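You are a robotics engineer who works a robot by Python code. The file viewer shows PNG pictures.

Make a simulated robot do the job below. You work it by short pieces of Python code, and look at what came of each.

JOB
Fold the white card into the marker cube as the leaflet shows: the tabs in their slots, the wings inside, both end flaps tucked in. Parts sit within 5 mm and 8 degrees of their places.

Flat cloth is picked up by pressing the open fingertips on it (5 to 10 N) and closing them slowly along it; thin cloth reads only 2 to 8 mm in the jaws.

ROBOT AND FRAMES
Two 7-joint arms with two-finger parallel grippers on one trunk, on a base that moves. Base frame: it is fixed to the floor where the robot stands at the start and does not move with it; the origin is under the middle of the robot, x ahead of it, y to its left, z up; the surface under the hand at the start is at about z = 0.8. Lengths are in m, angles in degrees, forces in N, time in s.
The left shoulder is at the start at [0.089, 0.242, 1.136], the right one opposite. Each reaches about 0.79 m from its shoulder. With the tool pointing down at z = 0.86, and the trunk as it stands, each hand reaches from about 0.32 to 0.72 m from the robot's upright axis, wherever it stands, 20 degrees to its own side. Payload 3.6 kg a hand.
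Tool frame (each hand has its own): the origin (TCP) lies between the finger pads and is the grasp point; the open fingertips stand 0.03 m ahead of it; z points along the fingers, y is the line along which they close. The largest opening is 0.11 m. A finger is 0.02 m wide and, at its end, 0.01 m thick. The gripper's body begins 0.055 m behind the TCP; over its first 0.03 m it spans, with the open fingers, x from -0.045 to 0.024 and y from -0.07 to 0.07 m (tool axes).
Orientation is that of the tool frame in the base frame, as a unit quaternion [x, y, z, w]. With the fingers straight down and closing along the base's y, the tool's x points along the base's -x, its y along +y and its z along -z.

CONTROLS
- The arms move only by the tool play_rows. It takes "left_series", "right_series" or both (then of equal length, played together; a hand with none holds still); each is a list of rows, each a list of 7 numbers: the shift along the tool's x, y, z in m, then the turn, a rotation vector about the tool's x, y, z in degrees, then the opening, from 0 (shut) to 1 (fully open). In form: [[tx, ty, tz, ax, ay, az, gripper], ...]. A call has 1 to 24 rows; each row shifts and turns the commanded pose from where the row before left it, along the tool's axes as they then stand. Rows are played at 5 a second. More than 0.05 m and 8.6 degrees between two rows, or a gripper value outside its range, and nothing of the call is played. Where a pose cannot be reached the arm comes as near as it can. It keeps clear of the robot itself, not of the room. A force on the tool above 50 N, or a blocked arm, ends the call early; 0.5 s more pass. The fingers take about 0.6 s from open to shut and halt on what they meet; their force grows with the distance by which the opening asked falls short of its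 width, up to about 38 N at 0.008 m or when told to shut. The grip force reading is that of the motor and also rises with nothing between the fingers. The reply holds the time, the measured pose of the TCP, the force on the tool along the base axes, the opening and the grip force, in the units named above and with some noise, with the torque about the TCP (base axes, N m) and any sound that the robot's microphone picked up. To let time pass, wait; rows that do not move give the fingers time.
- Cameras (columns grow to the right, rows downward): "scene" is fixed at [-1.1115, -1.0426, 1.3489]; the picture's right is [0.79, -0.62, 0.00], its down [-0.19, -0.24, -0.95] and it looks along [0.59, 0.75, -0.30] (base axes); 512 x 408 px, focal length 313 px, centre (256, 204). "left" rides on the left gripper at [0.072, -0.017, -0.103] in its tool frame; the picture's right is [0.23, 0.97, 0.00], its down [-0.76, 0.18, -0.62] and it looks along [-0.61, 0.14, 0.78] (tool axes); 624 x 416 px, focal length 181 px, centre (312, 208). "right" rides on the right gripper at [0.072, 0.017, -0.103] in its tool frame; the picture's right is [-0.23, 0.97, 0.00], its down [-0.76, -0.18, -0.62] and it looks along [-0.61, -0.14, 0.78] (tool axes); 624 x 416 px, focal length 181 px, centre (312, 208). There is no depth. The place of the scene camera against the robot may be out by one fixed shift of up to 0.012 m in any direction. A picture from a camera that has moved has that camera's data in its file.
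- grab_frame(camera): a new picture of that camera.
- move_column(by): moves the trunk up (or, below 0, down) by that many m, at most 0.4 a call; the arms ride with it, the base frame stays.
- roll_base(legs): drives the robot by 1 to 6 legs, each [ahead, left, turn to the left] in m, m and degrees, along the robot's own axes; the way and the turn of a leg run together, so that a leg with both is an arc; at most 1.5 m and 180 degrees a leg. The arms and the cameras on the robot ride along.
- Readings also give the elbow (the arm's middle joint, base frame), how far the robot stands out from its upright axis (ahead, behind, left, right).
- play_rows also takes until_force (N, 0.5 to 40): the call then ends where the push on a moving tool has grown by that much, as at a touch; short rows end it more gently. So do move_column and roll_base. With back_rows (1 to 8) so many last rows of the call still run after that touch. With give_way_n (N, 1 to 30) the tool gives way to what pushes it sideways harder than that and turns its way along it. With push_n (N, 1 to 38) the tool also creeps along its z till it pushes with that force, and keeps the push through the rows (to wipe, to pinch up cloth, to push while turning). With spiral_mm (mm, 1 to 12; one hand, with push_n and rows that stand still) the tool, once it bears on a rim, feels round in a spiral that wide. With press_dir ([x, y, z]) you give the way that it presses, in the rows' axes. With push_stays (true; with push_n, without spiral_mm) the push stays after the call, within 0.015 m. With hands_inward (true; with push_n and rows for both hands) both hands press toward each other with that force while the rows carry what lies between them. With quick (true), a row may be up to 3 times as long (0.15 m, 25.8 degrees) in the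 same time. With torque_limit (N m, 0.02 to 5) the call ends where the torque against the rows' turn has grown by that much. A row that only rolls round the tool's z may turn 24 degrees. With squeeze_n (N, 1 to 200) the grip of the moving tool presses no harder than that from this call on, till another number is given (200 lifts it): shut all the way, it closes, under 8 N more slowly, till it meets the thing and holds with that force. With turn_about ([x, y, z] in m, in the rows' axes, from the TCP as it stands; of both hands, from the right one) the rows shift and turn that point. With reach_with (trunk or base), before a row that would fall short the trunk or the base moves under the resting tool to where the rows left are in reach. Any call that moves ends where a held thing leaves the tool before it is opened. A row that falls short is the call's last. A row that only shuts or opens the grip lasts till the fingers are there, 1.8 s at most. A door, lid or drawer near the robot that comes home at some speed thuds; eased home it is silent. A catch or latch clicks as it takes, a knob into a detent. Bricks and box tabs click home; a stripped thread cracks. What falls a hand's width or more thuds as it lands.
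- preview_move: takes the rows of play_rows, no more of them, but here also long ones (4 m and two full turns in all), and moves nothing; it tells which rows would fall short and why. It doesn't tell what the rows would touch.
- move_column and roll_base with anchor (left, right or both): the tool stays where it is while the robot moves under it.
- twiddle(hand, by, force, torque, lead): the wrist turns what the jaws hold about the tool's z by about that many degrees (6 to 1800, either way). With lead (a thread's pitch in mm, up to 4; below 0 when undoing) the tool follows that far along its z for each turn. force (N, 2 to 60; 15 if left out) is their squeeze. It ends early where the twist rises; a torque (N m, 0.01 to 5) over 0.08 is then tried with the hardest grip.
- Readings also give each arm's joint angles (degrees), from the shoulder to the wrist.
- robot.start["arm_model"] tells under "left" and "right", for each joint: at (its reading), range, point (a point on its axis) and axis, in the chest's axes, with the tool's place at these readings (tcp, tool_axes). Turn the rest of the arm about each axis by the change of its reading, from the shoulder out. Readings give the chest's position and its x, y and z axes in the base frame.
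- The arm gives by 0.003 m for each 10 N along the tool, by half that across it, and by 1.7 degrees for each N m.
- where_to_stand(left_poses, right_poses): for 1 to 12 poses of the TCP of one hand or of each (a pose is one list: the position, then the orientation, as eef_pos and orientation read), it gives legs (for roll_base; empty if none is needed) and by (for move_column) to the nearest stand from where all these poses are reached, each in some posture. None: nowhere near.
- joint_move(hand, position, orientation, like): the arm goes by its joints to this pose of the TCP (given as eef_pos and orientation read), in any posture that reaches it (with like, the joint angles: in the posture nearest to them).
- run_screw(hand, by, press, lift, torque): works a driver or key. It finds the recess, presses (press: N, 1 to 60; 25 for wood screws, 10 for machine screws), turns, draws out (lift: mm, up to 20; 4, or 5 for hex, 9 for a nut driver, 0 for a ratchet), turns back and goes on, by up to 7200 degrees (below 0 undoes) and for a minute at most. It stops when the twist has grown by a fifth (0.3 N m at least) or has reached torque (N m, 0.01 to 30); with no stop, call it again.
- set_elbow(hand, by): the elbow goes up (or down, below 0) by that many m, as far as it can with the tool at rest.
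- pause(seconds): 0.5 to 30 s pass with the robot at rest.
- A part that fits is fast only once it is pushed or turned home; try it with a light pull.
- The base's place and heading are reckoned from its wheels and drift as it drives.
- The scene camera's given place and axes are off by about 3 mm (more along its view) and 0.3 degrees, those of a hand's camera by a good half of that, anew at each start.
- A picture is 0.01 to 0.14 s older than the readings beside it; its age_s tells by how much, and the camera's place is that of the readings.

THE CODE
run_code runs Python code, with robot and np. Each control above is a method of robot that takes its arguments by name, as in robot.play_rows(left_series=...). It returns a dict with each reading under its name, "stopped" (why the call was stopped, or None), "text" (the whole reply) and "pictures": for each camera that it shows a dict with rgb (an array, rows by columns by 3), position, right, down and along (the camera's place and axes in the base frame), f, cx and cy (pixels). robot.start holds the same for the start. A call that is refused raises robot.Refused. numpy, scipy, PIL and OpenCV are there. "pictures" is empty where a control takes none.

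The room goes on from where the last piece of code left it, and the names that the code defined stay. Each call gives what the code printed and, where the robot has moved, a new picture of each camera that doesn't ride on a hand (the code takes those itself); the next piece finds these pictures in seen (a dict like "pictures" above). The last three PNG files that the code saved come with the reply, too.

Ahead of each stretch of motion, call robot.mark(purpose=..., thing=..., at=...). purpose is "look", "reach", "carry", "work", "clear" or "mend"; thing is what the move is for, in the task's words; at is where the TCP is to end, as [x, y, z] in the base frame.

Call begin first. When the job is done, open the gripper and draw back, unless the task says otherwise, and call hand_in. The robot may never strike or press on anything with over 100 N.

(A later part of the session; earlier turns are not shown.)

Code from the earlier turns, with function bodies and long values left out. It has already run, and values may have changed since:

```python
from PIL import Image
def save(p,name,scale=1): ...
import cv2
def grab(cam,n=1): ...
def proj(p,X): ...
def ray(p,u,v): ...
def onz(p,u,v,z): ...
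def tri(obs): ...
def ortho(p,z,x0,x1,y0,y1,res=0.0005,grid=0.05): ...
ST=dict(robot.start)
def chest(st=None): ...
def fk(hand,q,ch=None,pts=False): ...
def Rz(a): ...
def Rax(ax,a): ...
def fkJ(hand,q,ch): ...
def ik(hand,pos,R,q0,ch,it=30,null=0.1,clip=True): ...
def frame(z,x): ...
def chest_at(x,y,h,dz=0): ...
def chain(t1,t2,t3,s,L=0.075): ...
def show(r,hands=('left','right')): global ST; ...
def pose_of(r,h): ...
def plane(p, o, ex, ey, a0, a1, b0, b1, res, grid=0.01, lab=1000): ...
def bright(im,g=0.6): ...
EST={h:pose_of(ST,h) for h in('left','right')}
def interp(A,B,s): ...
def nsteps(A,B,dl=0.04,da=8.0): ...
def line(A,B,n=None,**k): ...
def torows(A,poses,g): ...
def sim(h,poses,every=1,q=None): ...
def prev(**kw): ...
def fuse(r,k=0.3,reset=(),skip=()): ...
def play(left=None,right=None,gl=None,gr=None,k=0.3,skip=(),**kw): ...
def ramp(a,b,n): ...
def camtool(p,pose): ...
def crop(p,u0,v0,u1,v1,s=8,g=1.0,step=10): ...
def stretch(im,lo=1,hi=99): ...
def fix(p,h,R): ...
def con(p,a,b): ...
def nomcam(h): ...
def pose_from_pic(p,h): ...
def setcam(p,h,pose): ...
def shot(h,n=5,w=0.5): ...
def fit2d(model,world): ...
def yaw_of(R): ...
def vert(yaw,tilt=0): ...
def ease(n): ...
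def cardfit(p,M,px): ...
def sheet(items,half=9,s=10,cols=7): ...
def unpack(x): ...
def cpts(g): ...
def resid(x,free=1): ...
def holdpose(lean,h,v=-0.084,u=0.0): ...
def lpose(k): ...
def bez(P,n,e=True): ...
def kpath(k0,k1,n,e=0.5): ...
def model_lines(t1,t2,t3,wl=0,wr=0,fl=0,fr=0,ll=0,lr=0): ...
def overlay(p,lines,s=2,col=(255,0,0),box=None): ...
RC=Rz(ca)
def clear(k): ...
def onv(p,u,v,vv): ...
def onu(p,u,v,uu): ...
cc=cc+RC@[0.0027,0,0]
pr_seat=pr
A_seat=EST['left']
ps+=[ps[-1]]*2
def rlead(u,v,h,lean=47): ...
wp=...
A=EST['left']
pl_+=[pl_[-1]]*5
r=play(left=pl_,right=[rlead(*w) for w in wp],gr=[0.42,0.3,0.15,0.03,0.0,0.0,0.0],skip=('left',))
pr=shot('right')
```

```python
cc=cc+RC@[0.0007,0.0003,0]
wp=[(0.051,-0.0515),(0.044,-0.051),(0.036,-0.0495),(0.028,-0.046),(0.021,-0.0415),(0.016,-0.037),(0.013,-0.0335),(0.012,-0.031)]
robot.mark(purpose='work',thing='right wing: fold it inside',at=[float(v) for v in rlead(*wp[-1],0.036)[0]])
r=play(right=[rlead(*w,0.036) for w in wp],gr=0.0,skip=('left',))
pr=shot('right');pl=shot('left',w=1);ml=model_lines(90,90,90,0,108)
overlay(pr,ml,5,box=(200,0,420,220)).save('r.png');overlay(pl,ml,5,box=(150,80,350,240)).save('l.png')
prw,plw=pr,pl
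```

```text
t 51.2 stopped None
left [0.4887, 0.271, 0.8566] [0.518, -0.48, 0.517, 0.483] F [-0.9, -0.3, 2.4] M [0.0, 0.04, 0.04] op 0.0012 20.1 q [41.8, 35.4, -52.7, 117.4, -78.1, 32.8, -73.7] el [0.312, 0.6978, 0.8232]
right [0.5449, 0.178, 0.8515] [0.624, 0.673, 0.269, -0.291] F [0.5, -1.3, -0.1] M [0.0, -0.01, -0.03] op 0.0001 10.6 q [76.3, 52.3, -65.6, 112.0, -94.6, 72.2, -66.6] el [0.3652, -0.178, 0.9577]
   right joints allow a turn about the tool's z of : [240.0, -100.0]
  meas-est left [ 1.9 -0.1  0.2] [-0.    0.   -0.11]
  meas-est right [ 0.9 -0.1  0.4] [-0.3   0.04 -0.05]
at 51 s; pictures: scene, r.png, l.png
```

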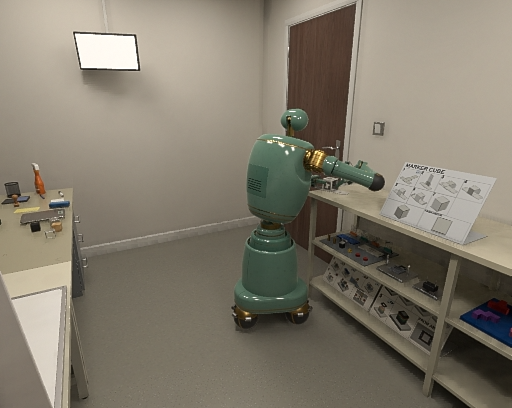

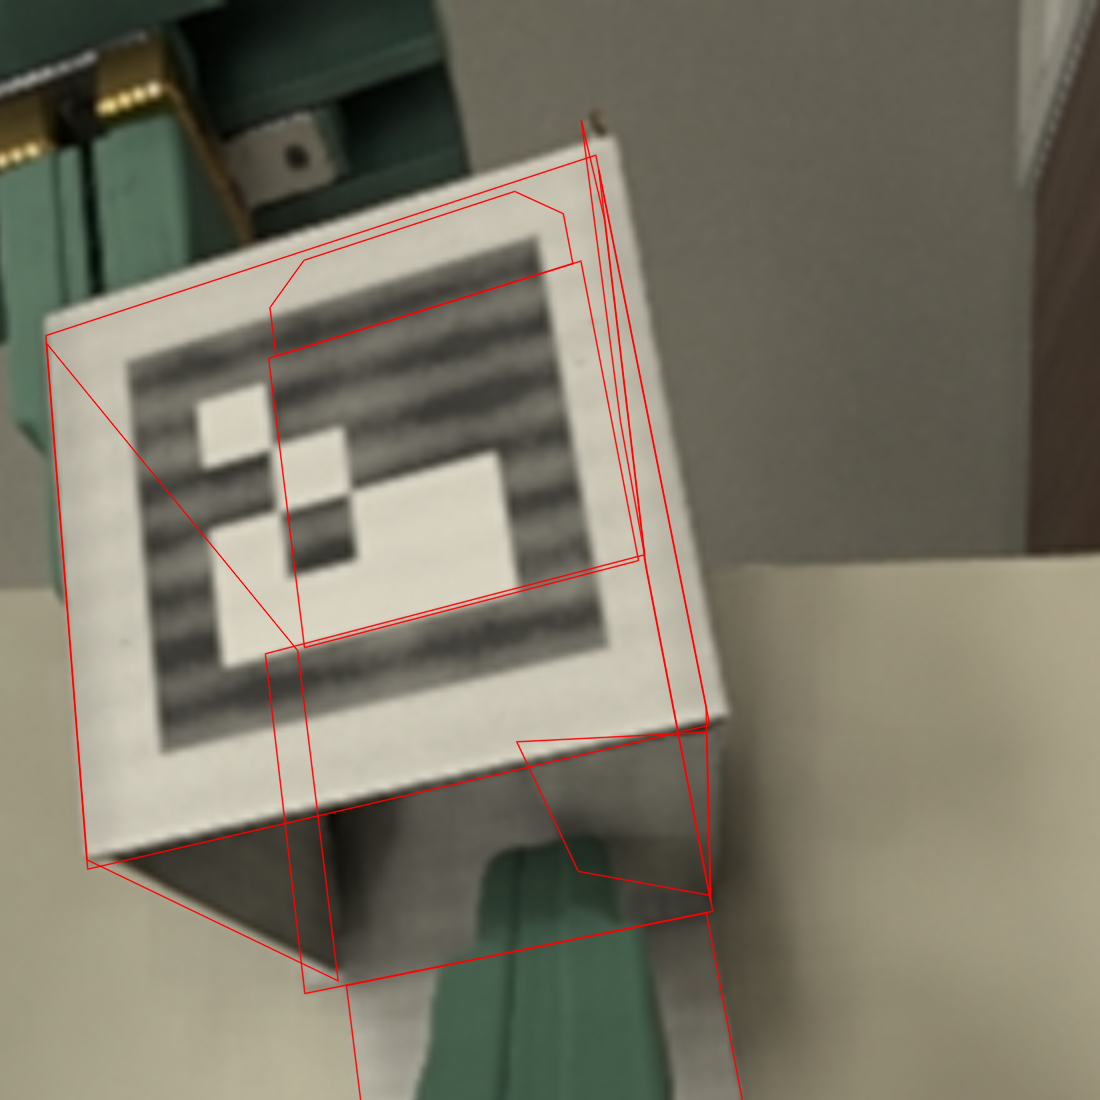

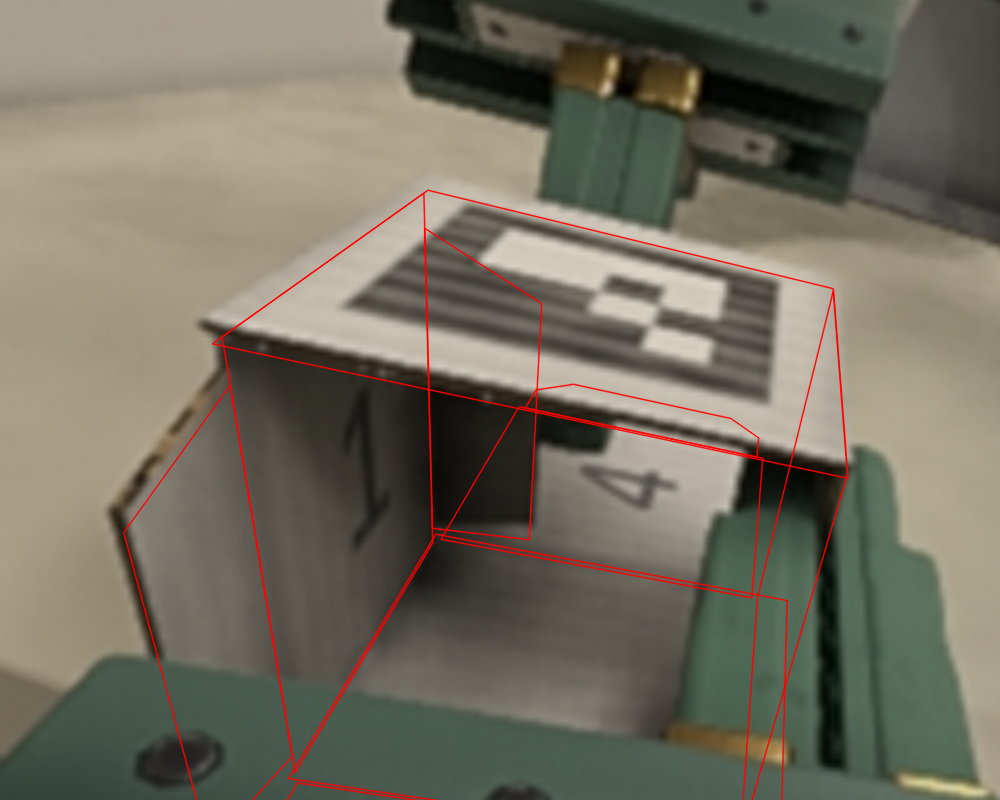

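```python
HZ=0.0006
robot.mark(purpose='clear',thing='right wing',at=[float(v) for v in rlead(0.008,-0.055,0.037)[0]])
r=play(right=[rlead(0.011,-0.041,0.036),rlead(0.008,-0.055,0.037)],gr=0.0,skip=('left',))
pr=shot('right');pl=shot('left',w=1)
def wings(idx,angs): 
    return [model_lines(90,90,90,a,a)[idx] for a in angs]
def multi(p,base,extra,s,box):
    im=np.array(overlay(p,base,s,(255,0,0)))
    for l,col in zip(extra,[(0,255,0),(0,128,255),(255,255,0),(255,0,255),(0,255,255),(255,128,0)]):
        for q in proj(p,l): cv2.circle(im,tuple(np.round(q*s).astype(int).tolist()),2,col,-1)
    return im[box[1]*s:box[3]*s,box[0]*s:box[2]*s]
ml=model_lines(90,90,90);ws=wings(3,(60,75,90,105,120))
Image.fromarray(np.hstack([multi(con(p,20,160),[ml[0],ml[4]],ws,8,(280,90,365,200)) for p in(prw,pr)])).save('r.png')
Image.fromarray(np.hstack([multi(con(p,0,160),[ml[0],ml[4]],ws,10,(220,135,280,200)) for p in(plw,pl)])).save('l.png')
```

```text
t 52.0 stopped None
left [0.4888, 0.2711, 0.8566] [0.519, -0.48, 0.518, 0.482] F [-1.1, -0.4, 2.7] M [-0.02, 0.03, 0.01] op 0.0012 20.1 q [41.8, 35.4, -52.8, 117.4, -78.1, 32.8, -73.6] el [0.312, 0.6978, 0.8232]
right [0.542, 0.1534, 0.8516] [0.622, 0.673, 0.274, -0.292] F [-0.5, 0.5, 1.1] M [-0.02, 0.02, 0.01] op 0.0001 10.5 q [75.1, 56.1, -64.3, 112.2, -91.8, 72.8, -71.1] el [0.349, -0.1924, 0.9626]
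   right joints allow a turn about the tool's z of : [240.0, -100.0]
  meas-est left [2.  0.  0.2] [ 0.06 -0.05  0.06]
  meas-est right [ 0.1 -0.5 -0.5] [ 0.23 -0.3  -0.03]
at 52 s; pictures: scene, r.png, l.png
```

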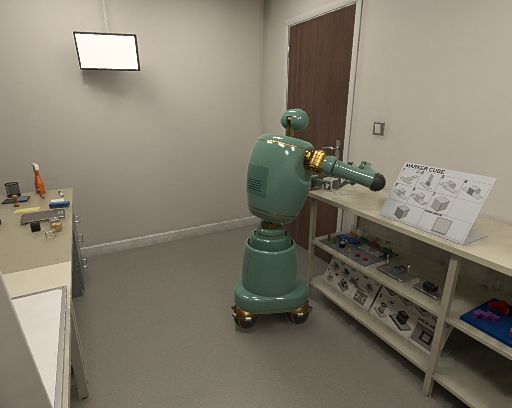

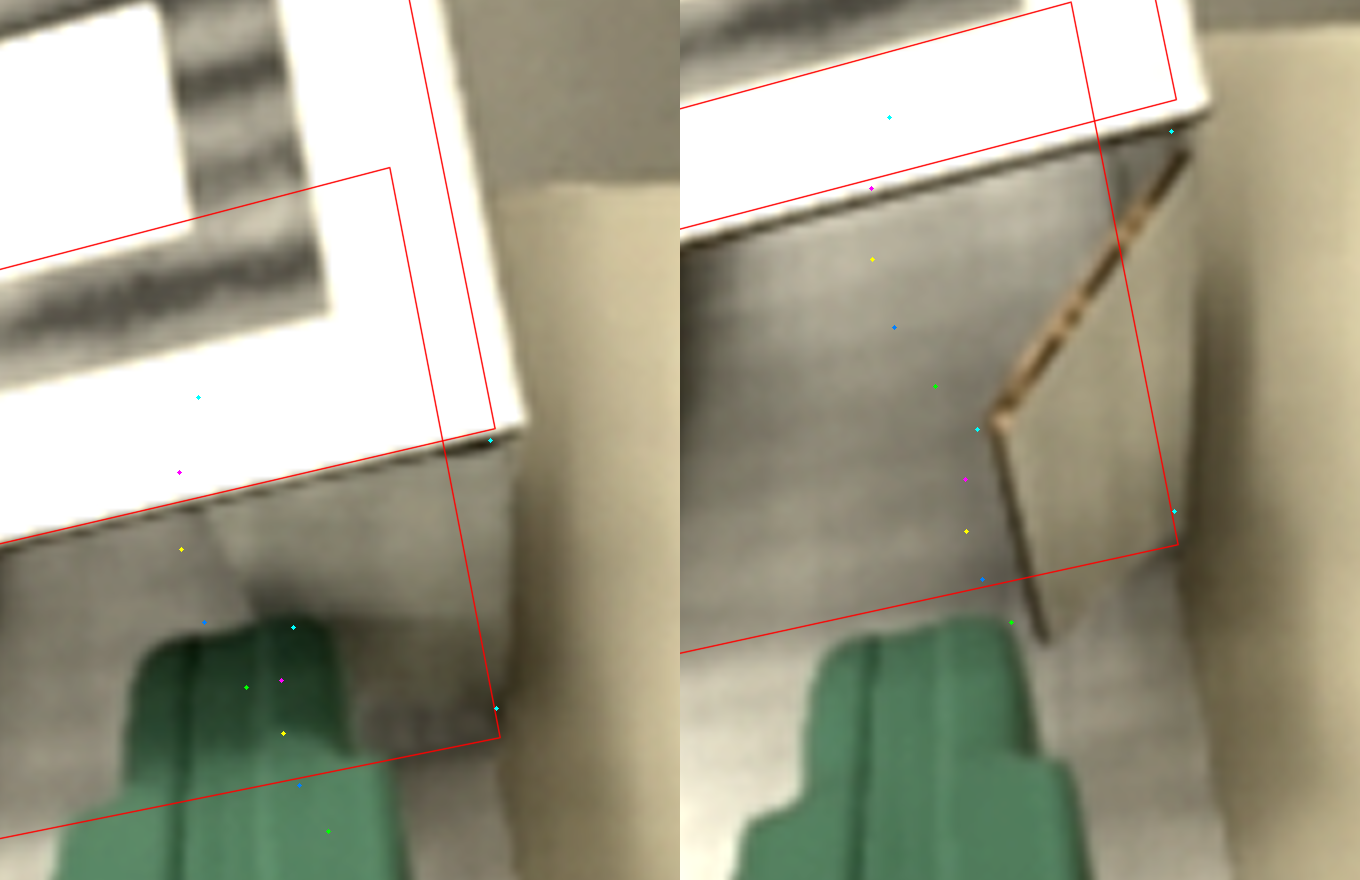

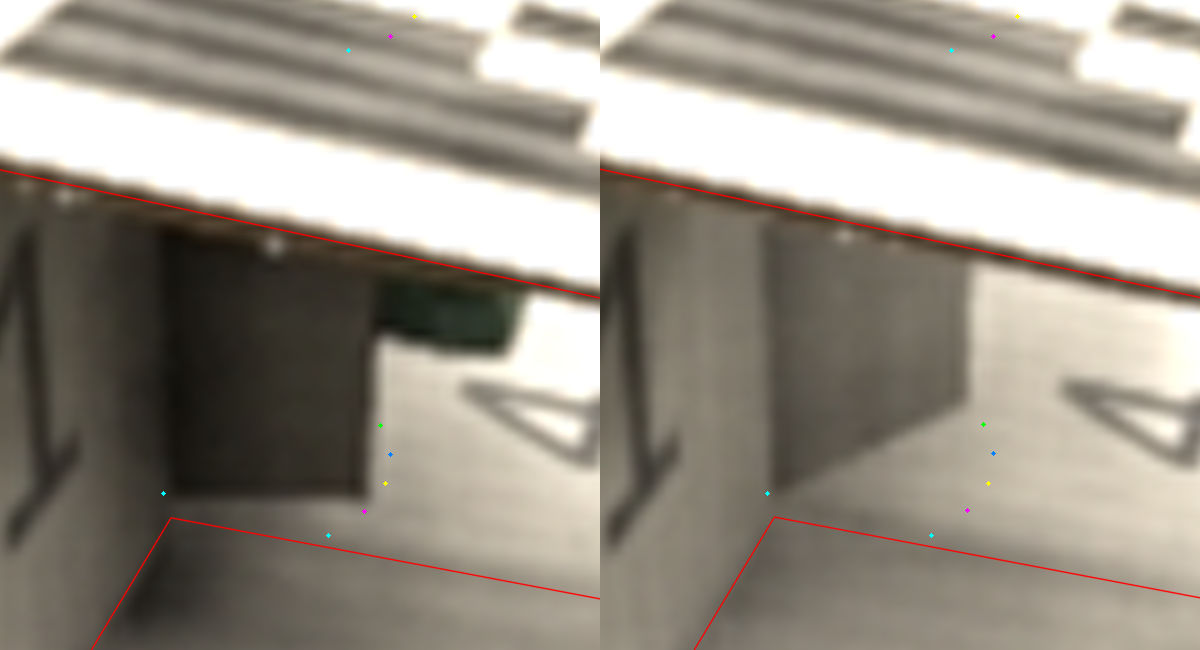

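```python
wp=[(0.013,-0.060),(0.027,-0.058),(0.030,-0.050),(0.023,-0.0425),(0.016,-0.036),(0.012,-0.029),(0.013,-0.022),(0.016,-0.017),(0.016,-0.017),(0.016,-0.017),(0.016,-0.017)]
robot.mark(purpose='work',thing='right wing: crease it deeper',at=[float(v) for v in rlead(*wp[-1],0.036)[0]])
r=play(right=[rlead(*w,0.036) for w in wp],gr=0.0,skip=('left',))
prw=shot('right');plw=shot('left',w=1)
robot.mark(purpose='clear',thing='right wing',at=[float(v) for v in rlead(0.012,-0.055,0.037)[0]])
r=play(right=[rlead(0.012,-0.026,0.036),rlead(0.011,-0.041,0.036),rlead(0.012,-0.056,0.037)],gr=0.0,skip=('left',))
pr=shot('right');pl=shot('left',w=1)
ws=wings(3,(60,75,90,105,120,150))
Image.fromarray(np.hstack([multi(con(p,20,160),[ml[0],ml[4]],ws,8,(280,90,365,200)) for p in(prw,pr)])).save('r.png')
Image.fromarray(np.hstack([multi(con(p,0,160),[ml[0],ml[4]],ws,10,(220,135,280,200)) for p in(plw,pl)])).save('l.png')
```

```text
t 54.3 stopped None
left [0.4892, 0.2712, 0.8566] [0.519, -0.48, 0.518, 0.482] F [-0.5, -0.3, 2.6] M [-0.07, 0.03, 0.06] op 0.0012 20.3 q [41.8, 35.4, -52.8, 117.4, -78.2, 32.6, -73.5] el [0.312, 0.6978, 0.8232]
right [0.5465, 0.1923, 0.8521] [0.622, 0.673, 0.272, -0.293] F [-1.1, -0.1, -0.5] M [-0.05, -0.03, -0.02] op 0.0001 11.0 q [76.5, 49.9, -65.7, 111.4, -95.9, 71.8, -64.9] el [0.3711, -0.1691, 0.9522]
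   left_mean force : [0.15, 0.11, 2.87]
   right_mean force : [-0.68, -0.77, -0.33]
   right joints allow a turn about the tool's z of : [240.0, -100.0]
  meas-est left [2.4 0.1 0.2] [ 0.06 -0.05  0.06]
  meas-est right [-0.4 -0.1  1. ] [ 0.15 -0.08  0.07]
t 55.3 stopped None
left [0.4892, 0.2712, 0.8566] [0.519, -0.479, 0.519, 0.482] F [-0.7, 0.5, 4.7] M [0.0, 0.04, 0.03] op 0.0012 20.1 q [41.8, 35.4, -52.8, 117.4, -78.2, 32.7, -73.5] el [0.312, 0.6978, 0.8232]
right [0.5464, 0.1524, 0.8524] [0.622, 0.673, 0.273, -0.292] F [0.0, 0.2, 0.7] M [-0.02, 0.01, 0.01] op 0.0001 10.5 q [75.1, 55.8, -64.0, 111.2, -91.7, 73.6, -72.0] el [0.3545, -0.1911, 0.9604]
   right joints allow a turn about the tool's z of : [240.0, -100.0]
  meas-est left [2.4 0.1 0.2] [-0.05 -0.06  0.17]
  meas-est right [ 0.5 -0.8  0.3] [ 0.15 -0.23  0.01]
at 55 s; pictures: scene, r.png, l.png
```

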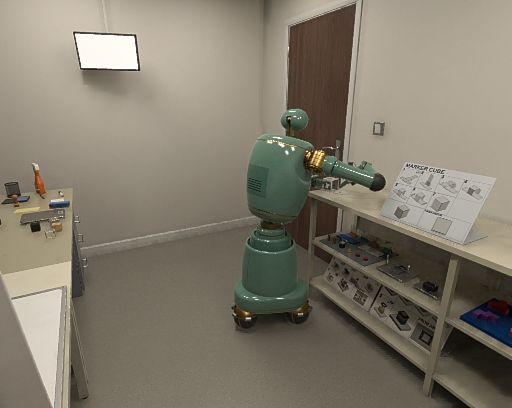

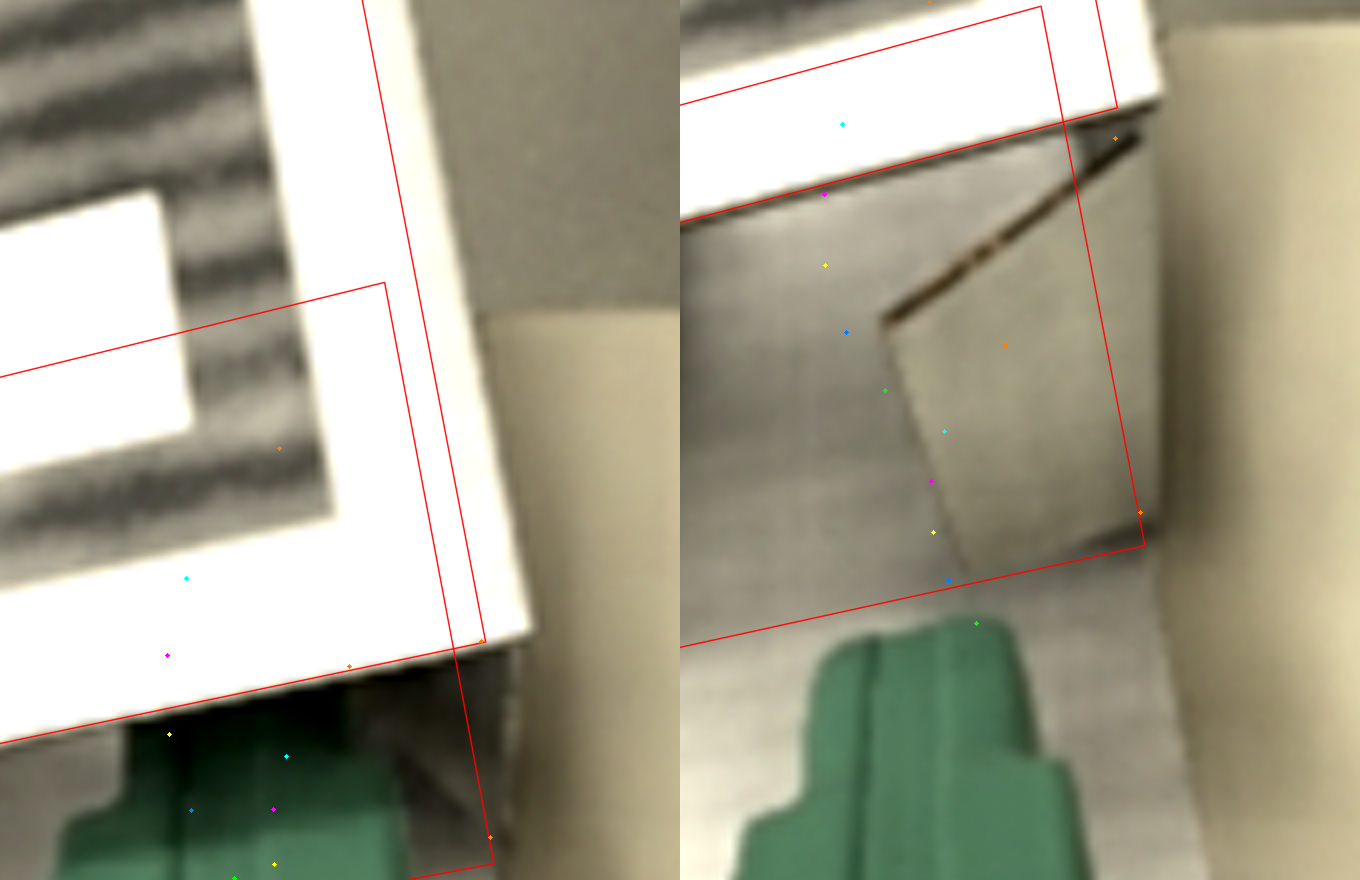

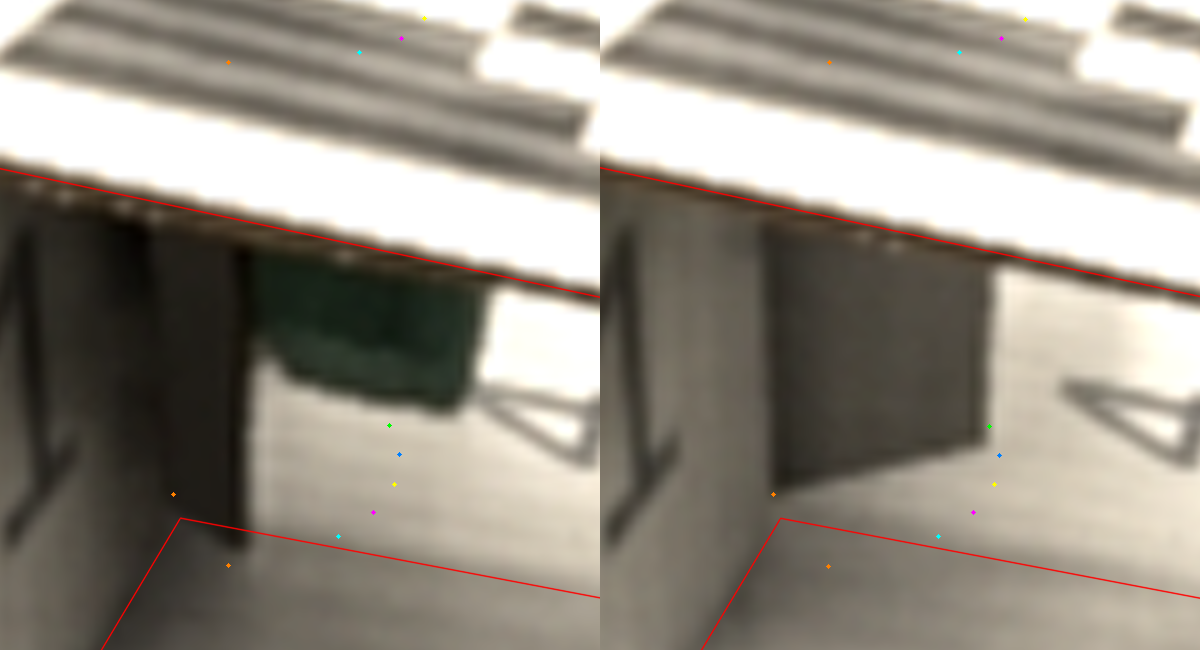

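```python
def refine_quad(p,q,w=3.0,it=3):
    g=p['rgb'].astype(np.float32).mean(2);q=np.array(q,float)
    for _ in range(it):
        Ls=[]
        for i in range(4):
            a,b=q[i],q[(i+1)%4];d=(b-a)/np.linalg.norm(b-a);n=np.array([-d[1],d[0]]);pts=[]
            for s in np.linspace(0.12,0.88,25):
                o=a+(b-a)*s;t=np.arange(-w,w+.01,0.25);xy=(o+t[:,None]*n-0.5).astype(np.float32)
                v=cv2.remap(g,xy[None,:,0],xy[None,:,1],cv2.INTER_CUBIC)[0];gr=np.abs(np.gradient(v))**3
                pts.append(o+n*(gr@t)/max(gr.sum(),1e-9))
            vx,vy,x0,y0=cv2.fitLine(np.array(pts,np.float32),cv2.DIST_HUBER,0.3,0.01,0.01).ravel();Ls.append(np.array([-vy,vx,vy*x0-vx*y0]))
        q=np.array([(lambda x:x[:2]/x[2])(np.cross(Ls[i-1],Ls[i])) for i in range(4)])
    return q
def sq(hu,hv,h): return np.array([[-hu,hv,h],[hu,hv,h],[hu,-hv,h],[-hu,-hv,h]])
for p in (prw,):
    q=refine_quad(p,proj(p,cc+(sq(0.038,0.038,0.077)+[0.001,0,0])@RC.T))
    for h in(0.0765,0.0775): print((np.array([RC.T@(onz(p,*uv,0.802+h)-cc) for uv in q])*1000).round(1).tolist())
    q=refine_quad(p,proj(p,cc+(sq(0.027,0.027,0.077)+[0.001,0,0])@RC.T))
    for h in(0.0765,0.0775): print((np.array([RC.T@(onz(p,*uv,0.802+h)-cc) for uv in q])*1000).round(1).tolist())
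print('left tcp',RC.T@(np.array(ST['left_eef_pos'])-cc)*1000,RC.T@(pl['pose'][0]-cc)*1000)
wp=[(0.010,-0.060,0.040,44),(0.006,-0.062,0.044,38),(0.002,-0.061,0.048,31),(0.0007,-0.057,0.051,24),(0.0007,-0.047,0.053,17),(0.0007,-0.031,0.054,11),(0.0007,-0.014,0.054,6),(0.0007,-0.001,0.053,2),(0.0007,0.004,0.052,0)]
psr=[rlead(*w) for w in wp];gg=[0.25,0.55,0.8,0.93,0.93,0.93,0.93,0.9,0.85]
print(robot.preview_move(right_series=torows(EST['right'],psr,gg))['text'])
sim('right',psr,3)
```

```text
[[-34.8, 37.1, 76.5], [40.6, 36.6, 76.5], [40.4, -38.3, 76.5], [-34.7, -37.9, 76.5]]
[[-34.0, 35.9, 77.5], [40.5, 35.4, 77.5], [40.3, -38.6, 77.5], [-33.9, -38.2, 77.5]]
[[-23.9, 26.2, 76.5], [29.6, 25.9, 76.5], [29.5, -27.5, 76.5], [-23.9, -27.2, 76.5]]
[[-23.2, 25.2, 77.5], [29.7, 24.9, 77.5], [29.5, -28.0, 77.5], [-23.3, -27.7, 77.5]]
left tcp [-35.5261  37.2788  54.6   ] [-36.1771  38.539   54.3712]
every row is in reach
0 [ 78.  56. -65. 112. -94.  76. -70.] 0.0 el [ 0.35 -0.19  0.97] wr [0.55 0.02 0.99]
3 [  93.   49.  -75.  117. -111.   92.  -57.] 0.0 el [ 0.4  -0.17  1.01] wr [0.54 0.08 1.05]
6 [ 106.   32.  -86.  113. -121.  106.  -48.] 0.0 el [ 0.46 -0.09  1.06] wr [0.53 0.19 1.07]
8 [ 110.   25.  -91.  110. -121.  109.  -45.] 0.0 el [ 0.47 -0.05  1.07] wr [0.53 0.23 1.07]
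at 55 s; pictures: scene
```

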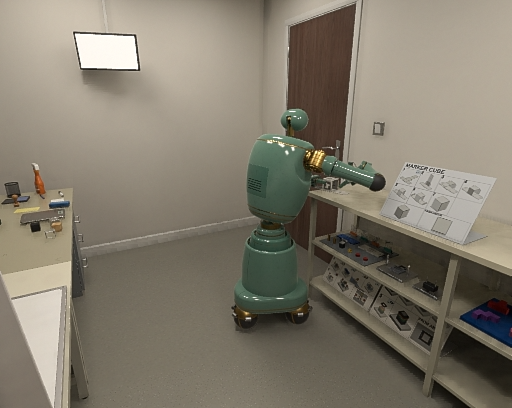

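```python
cc=cc+RC@[0.0022,-0.0006,0]
wp=[(0.008,-0.060,0.039,45),(0.005,-0.063,0.042,40),(0.002,-0.064,0.045,34),(0,-0.062,0.048,28),(0,-0.057,0.051,22),(0,-0.047,0.053,16),(0,-0.031,0.053,10),(0,-0.014,0.052,5),(0,-0.001,0.050,1.5),(0,0.004,0.049,0)]
psr=[rlead(*w) for w in wp];gg=[0.3,0.6,0.93,0.93,0.93,0.93,0.93,0.93,0.88,0.82]
robot.mark(purpose='reach',thing='marker cube (hold it by its walls)',at=[float(v) for v in psr[-1][0]])
r=play(right=psr,gr=gg,skip=('left',))
pr=shot('right');pl=shot('left',w=1);ml=model_lines(90,90,90,0,70)
overlay(pr,ml).save('r.png');overlay(pl,ml).save('l.png')
```

```text
t 57.6 stopped None
left [0.4892, 0.2707, 0.8566] [0.518, -0.48, 0.518, 0.483] F [-0.3, 0.5, 2.8] M [-0.01, 0.0, 0.0] op 0.0012 20.0 q [41.8, 35.3, -52.8, 117.3, -78.1, 32.8, -73.6] el [0.3132, 0.6981, 0.8196]
right [0.5296, 0.231, 0.8813] [0.68, 0.734, -0.001, -0.002] F [-0.2, -0.7, 0.0] M [-0.02, 0.0, 0.0] op 0.0913 0.1 q [107.7, 25.1, -88.2, 109.3, -124.6, 112.0, -47.0] el [0.4715, -0.0525, 1.0645]
   right joints allow a turn about the tool's z of : [240.0, -130.0]
  meas-est left [ 2.4 -0.4  0.2] [-0.06 -0.06 -0.05]
  meas-est right [-0.6  0.7  0.3] [ 0.07  0.25 -0.03]
at 58 s; pictures: scene, r.png, l.png
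```

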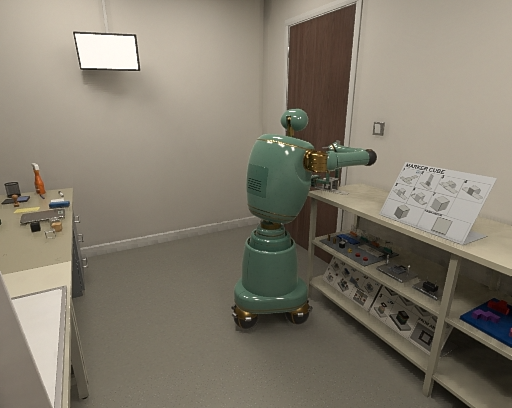

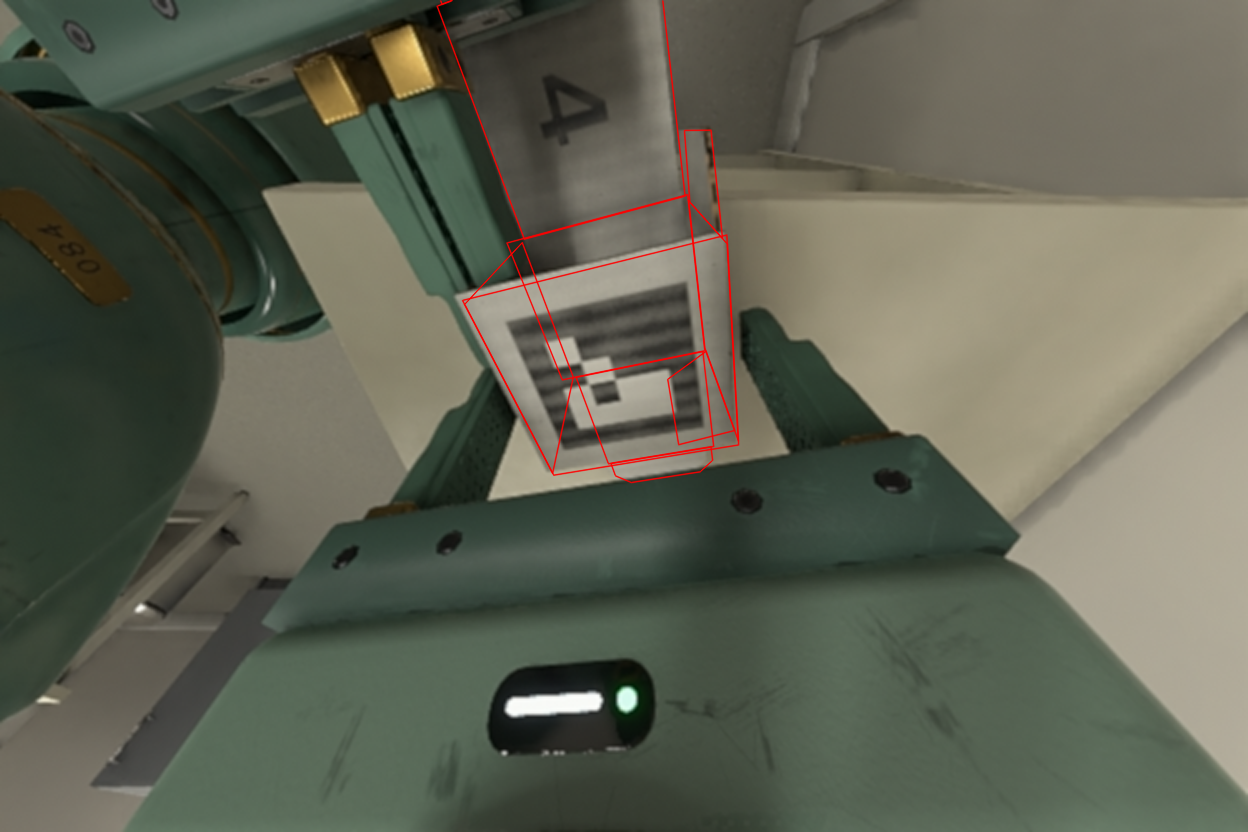

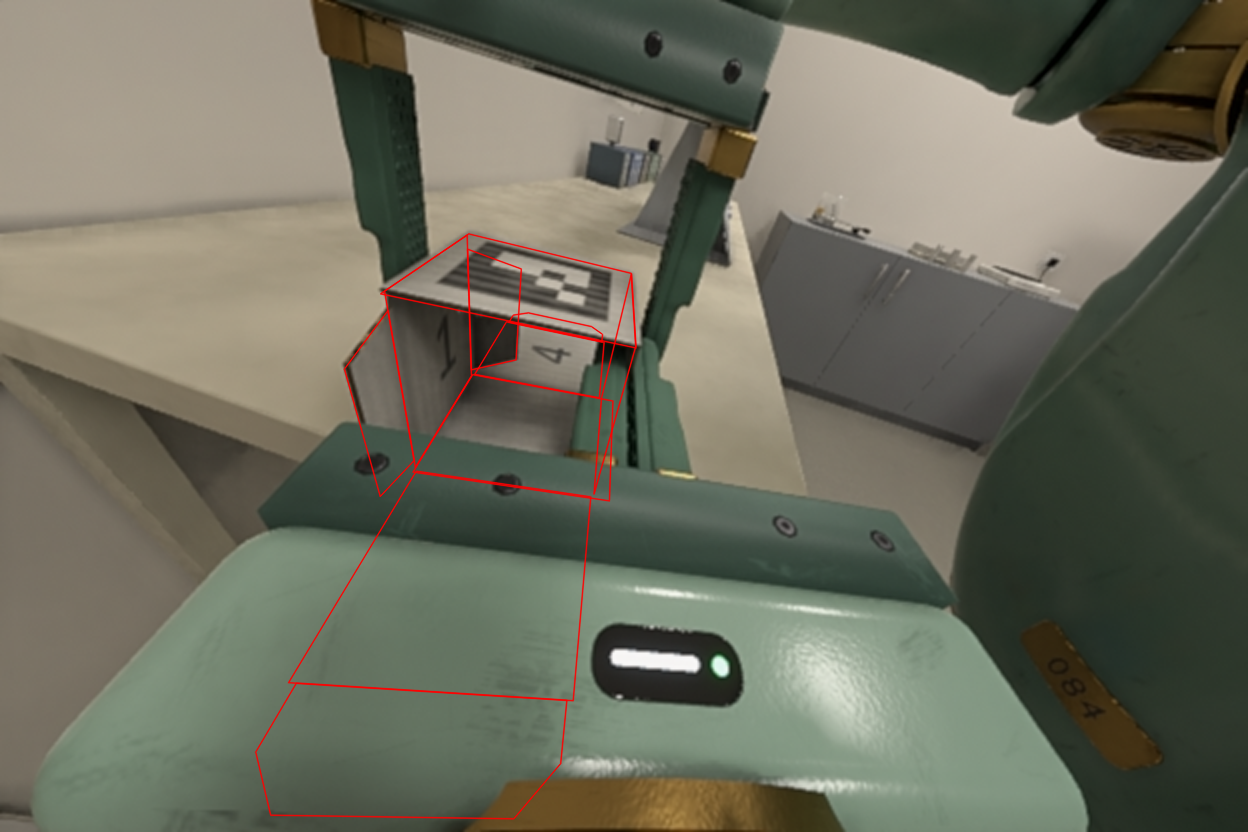

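```python
A=EST['right']
r=play(right=[(A[0]+RC@[-0.0004,0,0],A[1])],gr=0.74,skip=('left',),squeeze_n=7)
r=play(right=[EST['right']],gr=0.0,skip=('left',),squeeze_n=7)
```

```text
t 58.4 stopped None
left [0.4892, 0.2707, 0.8566] [0.518, -0.48, 0.518, 0.483] F [0.4, -2.1, 2.4] M [-0.05, -0.02, -0.01] op 0.0012 20.3 q [41.8, 35.3, -52.8, 117.3, -78.1, 32.8, -73.6] el [0.3132, 0.6981, 0.8196]
right [0.5293, 0.2311, 0.8812] [0.68, 0.734, -0.001, -0.003] F [0.1, 0.8, 0.5] M [0.0, 0.01, 0.0] op 0.0824 0.0 q [107.7, 25.1, -88.2, 109.4, -124.5, 112.0, -47.0] el [0.4715, -0.0525, 1.0645]
   right joints allow a turn about the tool's z of : [240.0, -130.0]
  meas-est left [ 2.4 -0.4  0.2] [-0.06 -0.06 -0.05]
  meas-est right [-0.3  0.6  0.1] [ 0.13  0.26 -0.02]
t 59.8 stopped None
left [0.4894, 0.2708, 0.8567] [0.518, -0.48, 0.518, 0.483] F [1.8, -1.1, 4.4] M [-0.1, -0.02, 0.04] op 0.0012 20.1 q [41.8, 35.3, -52.8, 117.3, -78.1, 32.7, -73.6] el [0.3139, 0.6985, 0.8174]
right [0.5289, 0.2313, 0.881] [0.68, 0.734, -0.001, -0.003] F [-1.5, -0.1, -1.8] M [-0.03, -0.1, 0.03] op 0.0779 4.9 q [107.7, 25.1, -88.3, 109.5, -124.5, 111.9, -46.9] el [0.4715, -0.0525, 1.0645]
   left_mean force : [0.78, -0.75, 3.31]
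   right_mean force : [-0.75, 0.58, -0.09]
   right joints allow a turn about the tool's z of : [240.0, -130.0]
  meas-est left [ 2.6 -0.3  0.3] [-0.06 -0.06 -0.05]
  meas-est right [-0.6  0.6 -0.1] [ 0.09  0.18 -0.01]
at 60 s; pictures: scene
```

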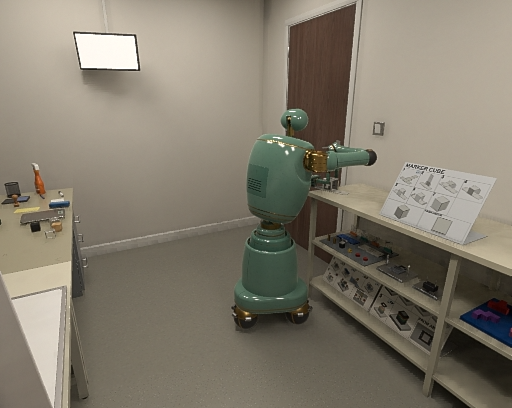

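```python
RL=RC@frame([0,-1,0],[0,0,1])
def llead(u,v,h=0.054): return cc+RC@[u,v+0.03,h],RL
EST['left']=(np.array([0.4889,0.2712,0.8559]),EST['left'][1])
t0=RC.T@(EST['left'][0]-cc);print(t0)
wp=[(t0[0],t0[1]-0.03),(t0[0],t0[1]-0.029),(t0[0],0.018),(t0[0]+0.001,0.038),(-0.032,0.058),(-0.014,0.072),(0.014,0.078),(0.04,0.077),(0.055,0.069),(0.058,0.059),(0.055,0.052)]
robot.mark(purpose='reach',thing='left wing',at=[float(v) for v in llead(*wp[-1])[0]])
psl=[llead(*w) for w in wp];gg=[0.14,0.14,0.14,0.14,0.14,0.08,0,0,0,0,0]
wp2=[(0.050,0.0515),(0.043,0.051),(0.035,0.049),(0.027,0.0455),(0.020,0.041),(0.014,0.0355),(0.011,0.029),(0.012,0.022),(0.015,0.017),(0.0175,0.014),(0.0175,0.014)]
print(robot.preview_move(left_series=torows(EST['left'],psl+[llead(*w) for w in wp2],gg+[0]*len(wp2)))['text'])
r=play(left=psl,gl=gg,squeeze_n=200)
pr=shot('right');pl=shot('left');ml=model_lines(90,90,90,0,70)
overlay(pr,ml).save('r.png');overlay(pl,ml).save('l.png')
```

```text
[-0.038   0.0379  0.0539]
every row is in reach
t 62.8 stopped None
left [0.5772, 0.3224, 0.8566] [0.519, -0.483, 0.518, 0.479] F [-0.1, -0.5, -0.5] M [-0.05, -0.01, -0.01] op 0.0 29.5 q [47.3, 33.9, -44.5, 100.2, -68.1, 50.4, -89.9] el [0.3379, 0.6914, 0.8344]
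right [0.5291, 0.2308, 0.8811] [0.68, 0.734, -0.001, -0.003] F [0.4, 0.1, -0.3] M [-0.01, -0.02, 0.01] op 0.0779 5.1 q [107.7, 25.1, -88.2, 109.5, -124.4, 112.0, -46.9] el [0.4715, -0.0525, 1.0645]
   left joints allow a turn about the tool's z of : [80.0, -350.0]
  meas-est left [-1.1  0.1  0.6] [ 0.29 -0.16 -0.1 ]
  meas-est right [-0.2 -0.1  0. ] [ 0.06  0.13 -0.01]
at 63 s; pictures: scene, r.png, l.png
```

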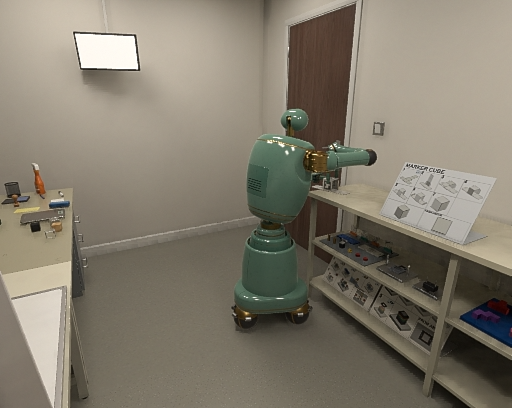

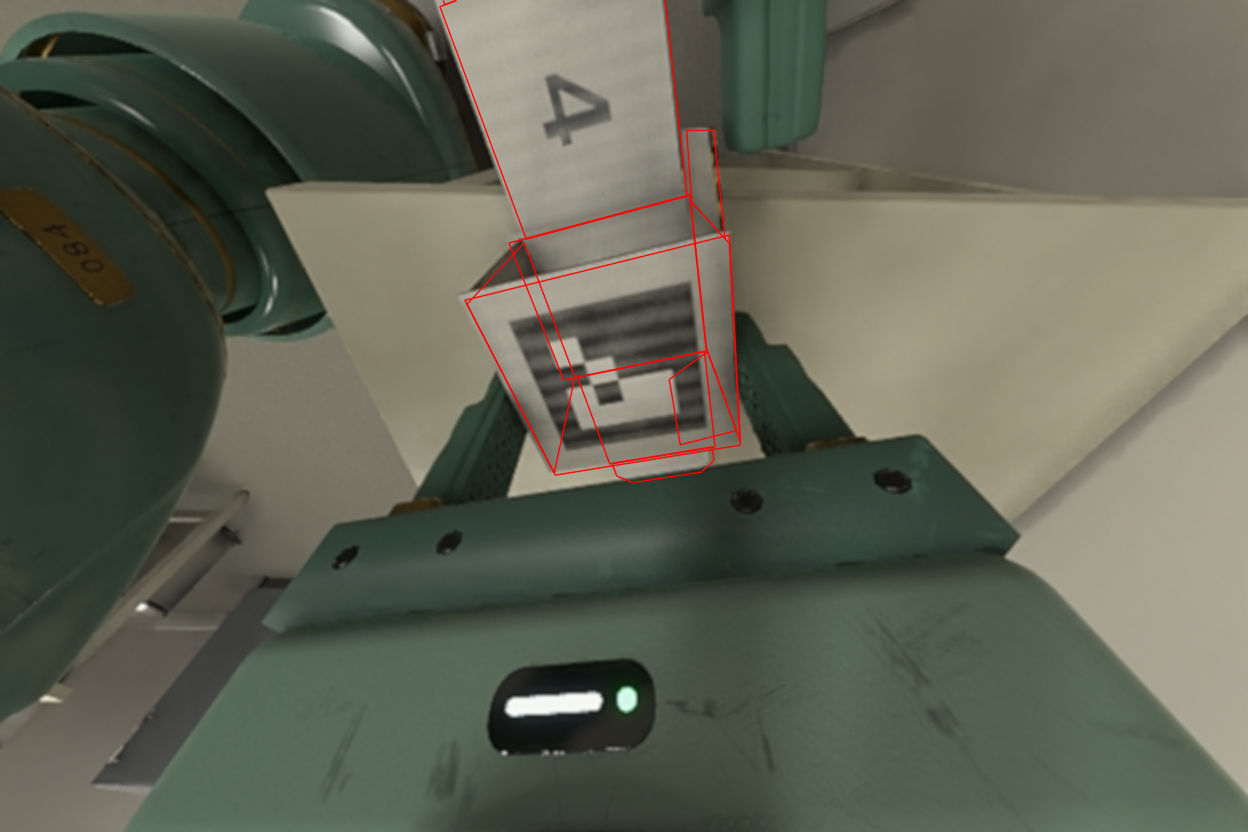

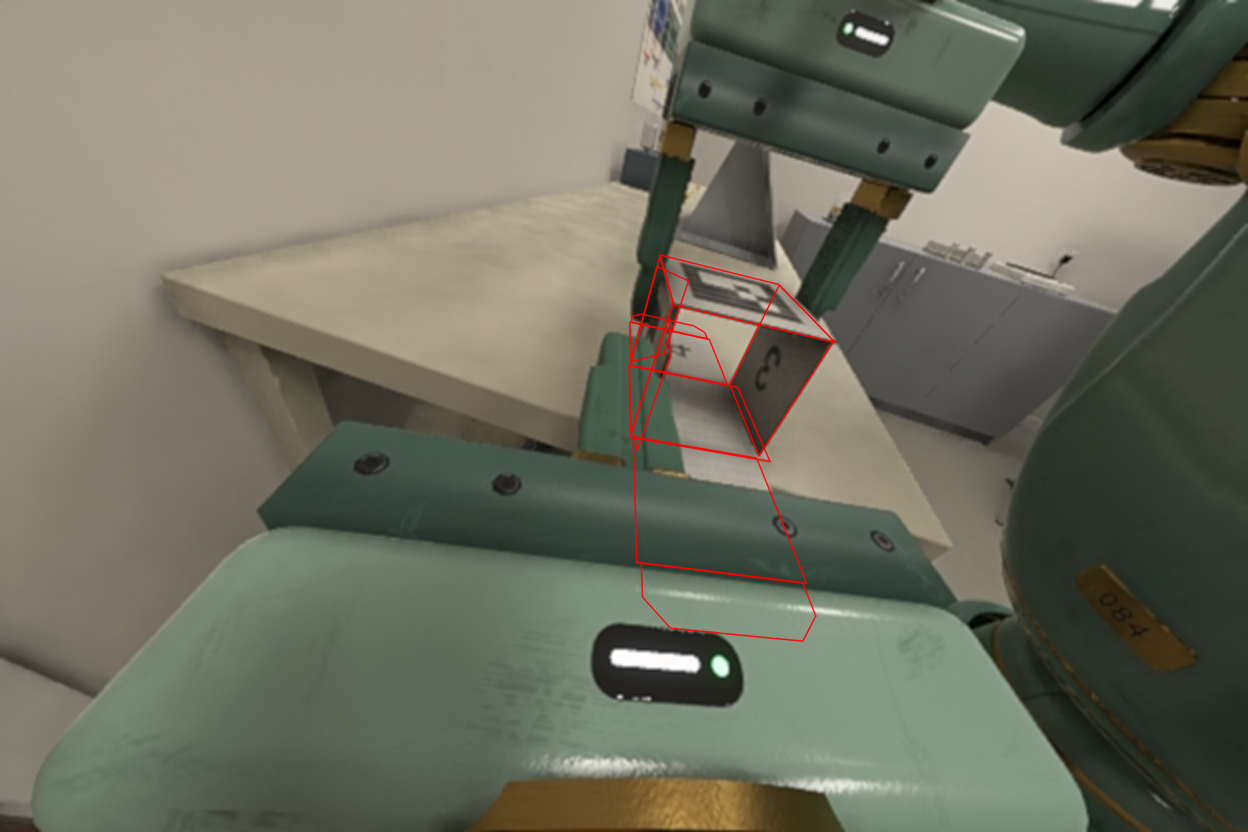

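```python
robot.mark(purpose='work',thing='left wing: fold it inside',at=[float(v) for v in llead(*wp2[-1])[0]])
r=play(left=[llead(*w) for w in wp2],gl=0)
pr=shot('right');pl=shot('left');ml=model_lines(90,90,90,150,70)
overlay(pr,ml,4,box=(200,0,420,250)).save('r.png');overlay(pl,ml,5,box=(230,90,430,250)).save('l.png')
prL=pr
```

```text
t 65.3 stopped None
left [0.5435, 0.2829, 0.8552] [0.519, -0.482, 0.518, 0.479] F [-0.7, -0.3, 0.5] M [0.03, 0.01, -0.03] op 0.0 29.6 q [45.9, 32.1, -49.0, 106.7, -73.2, 41.4, -81.8] el [0.3326, 0.6889, 0.8219]
right [0.5292, 0.2308, 0.8812] [0.68, 0.734, -0.001, -0.002] F [1.6, 0.5, 1.8] M [0.04, -0.02, -0.02] op 0.0779 5.6 q [107.8, 25.1, -88.2, 109.5, -124.5, 112.0, -46.8] el [0.4715, -0.0525, 1.0645]
   left joints allow a turn about the tool's z of : [90.0, -360.0]
  meas-est left [-0.3  1.4 -0.8] [ 0.23 -0.11 -0.04]
  meas-est right [-0.1 -0.   0.1] [-0.03  0.   -0.01]
at 65 s; pictures: scene, r.png, l.png
```

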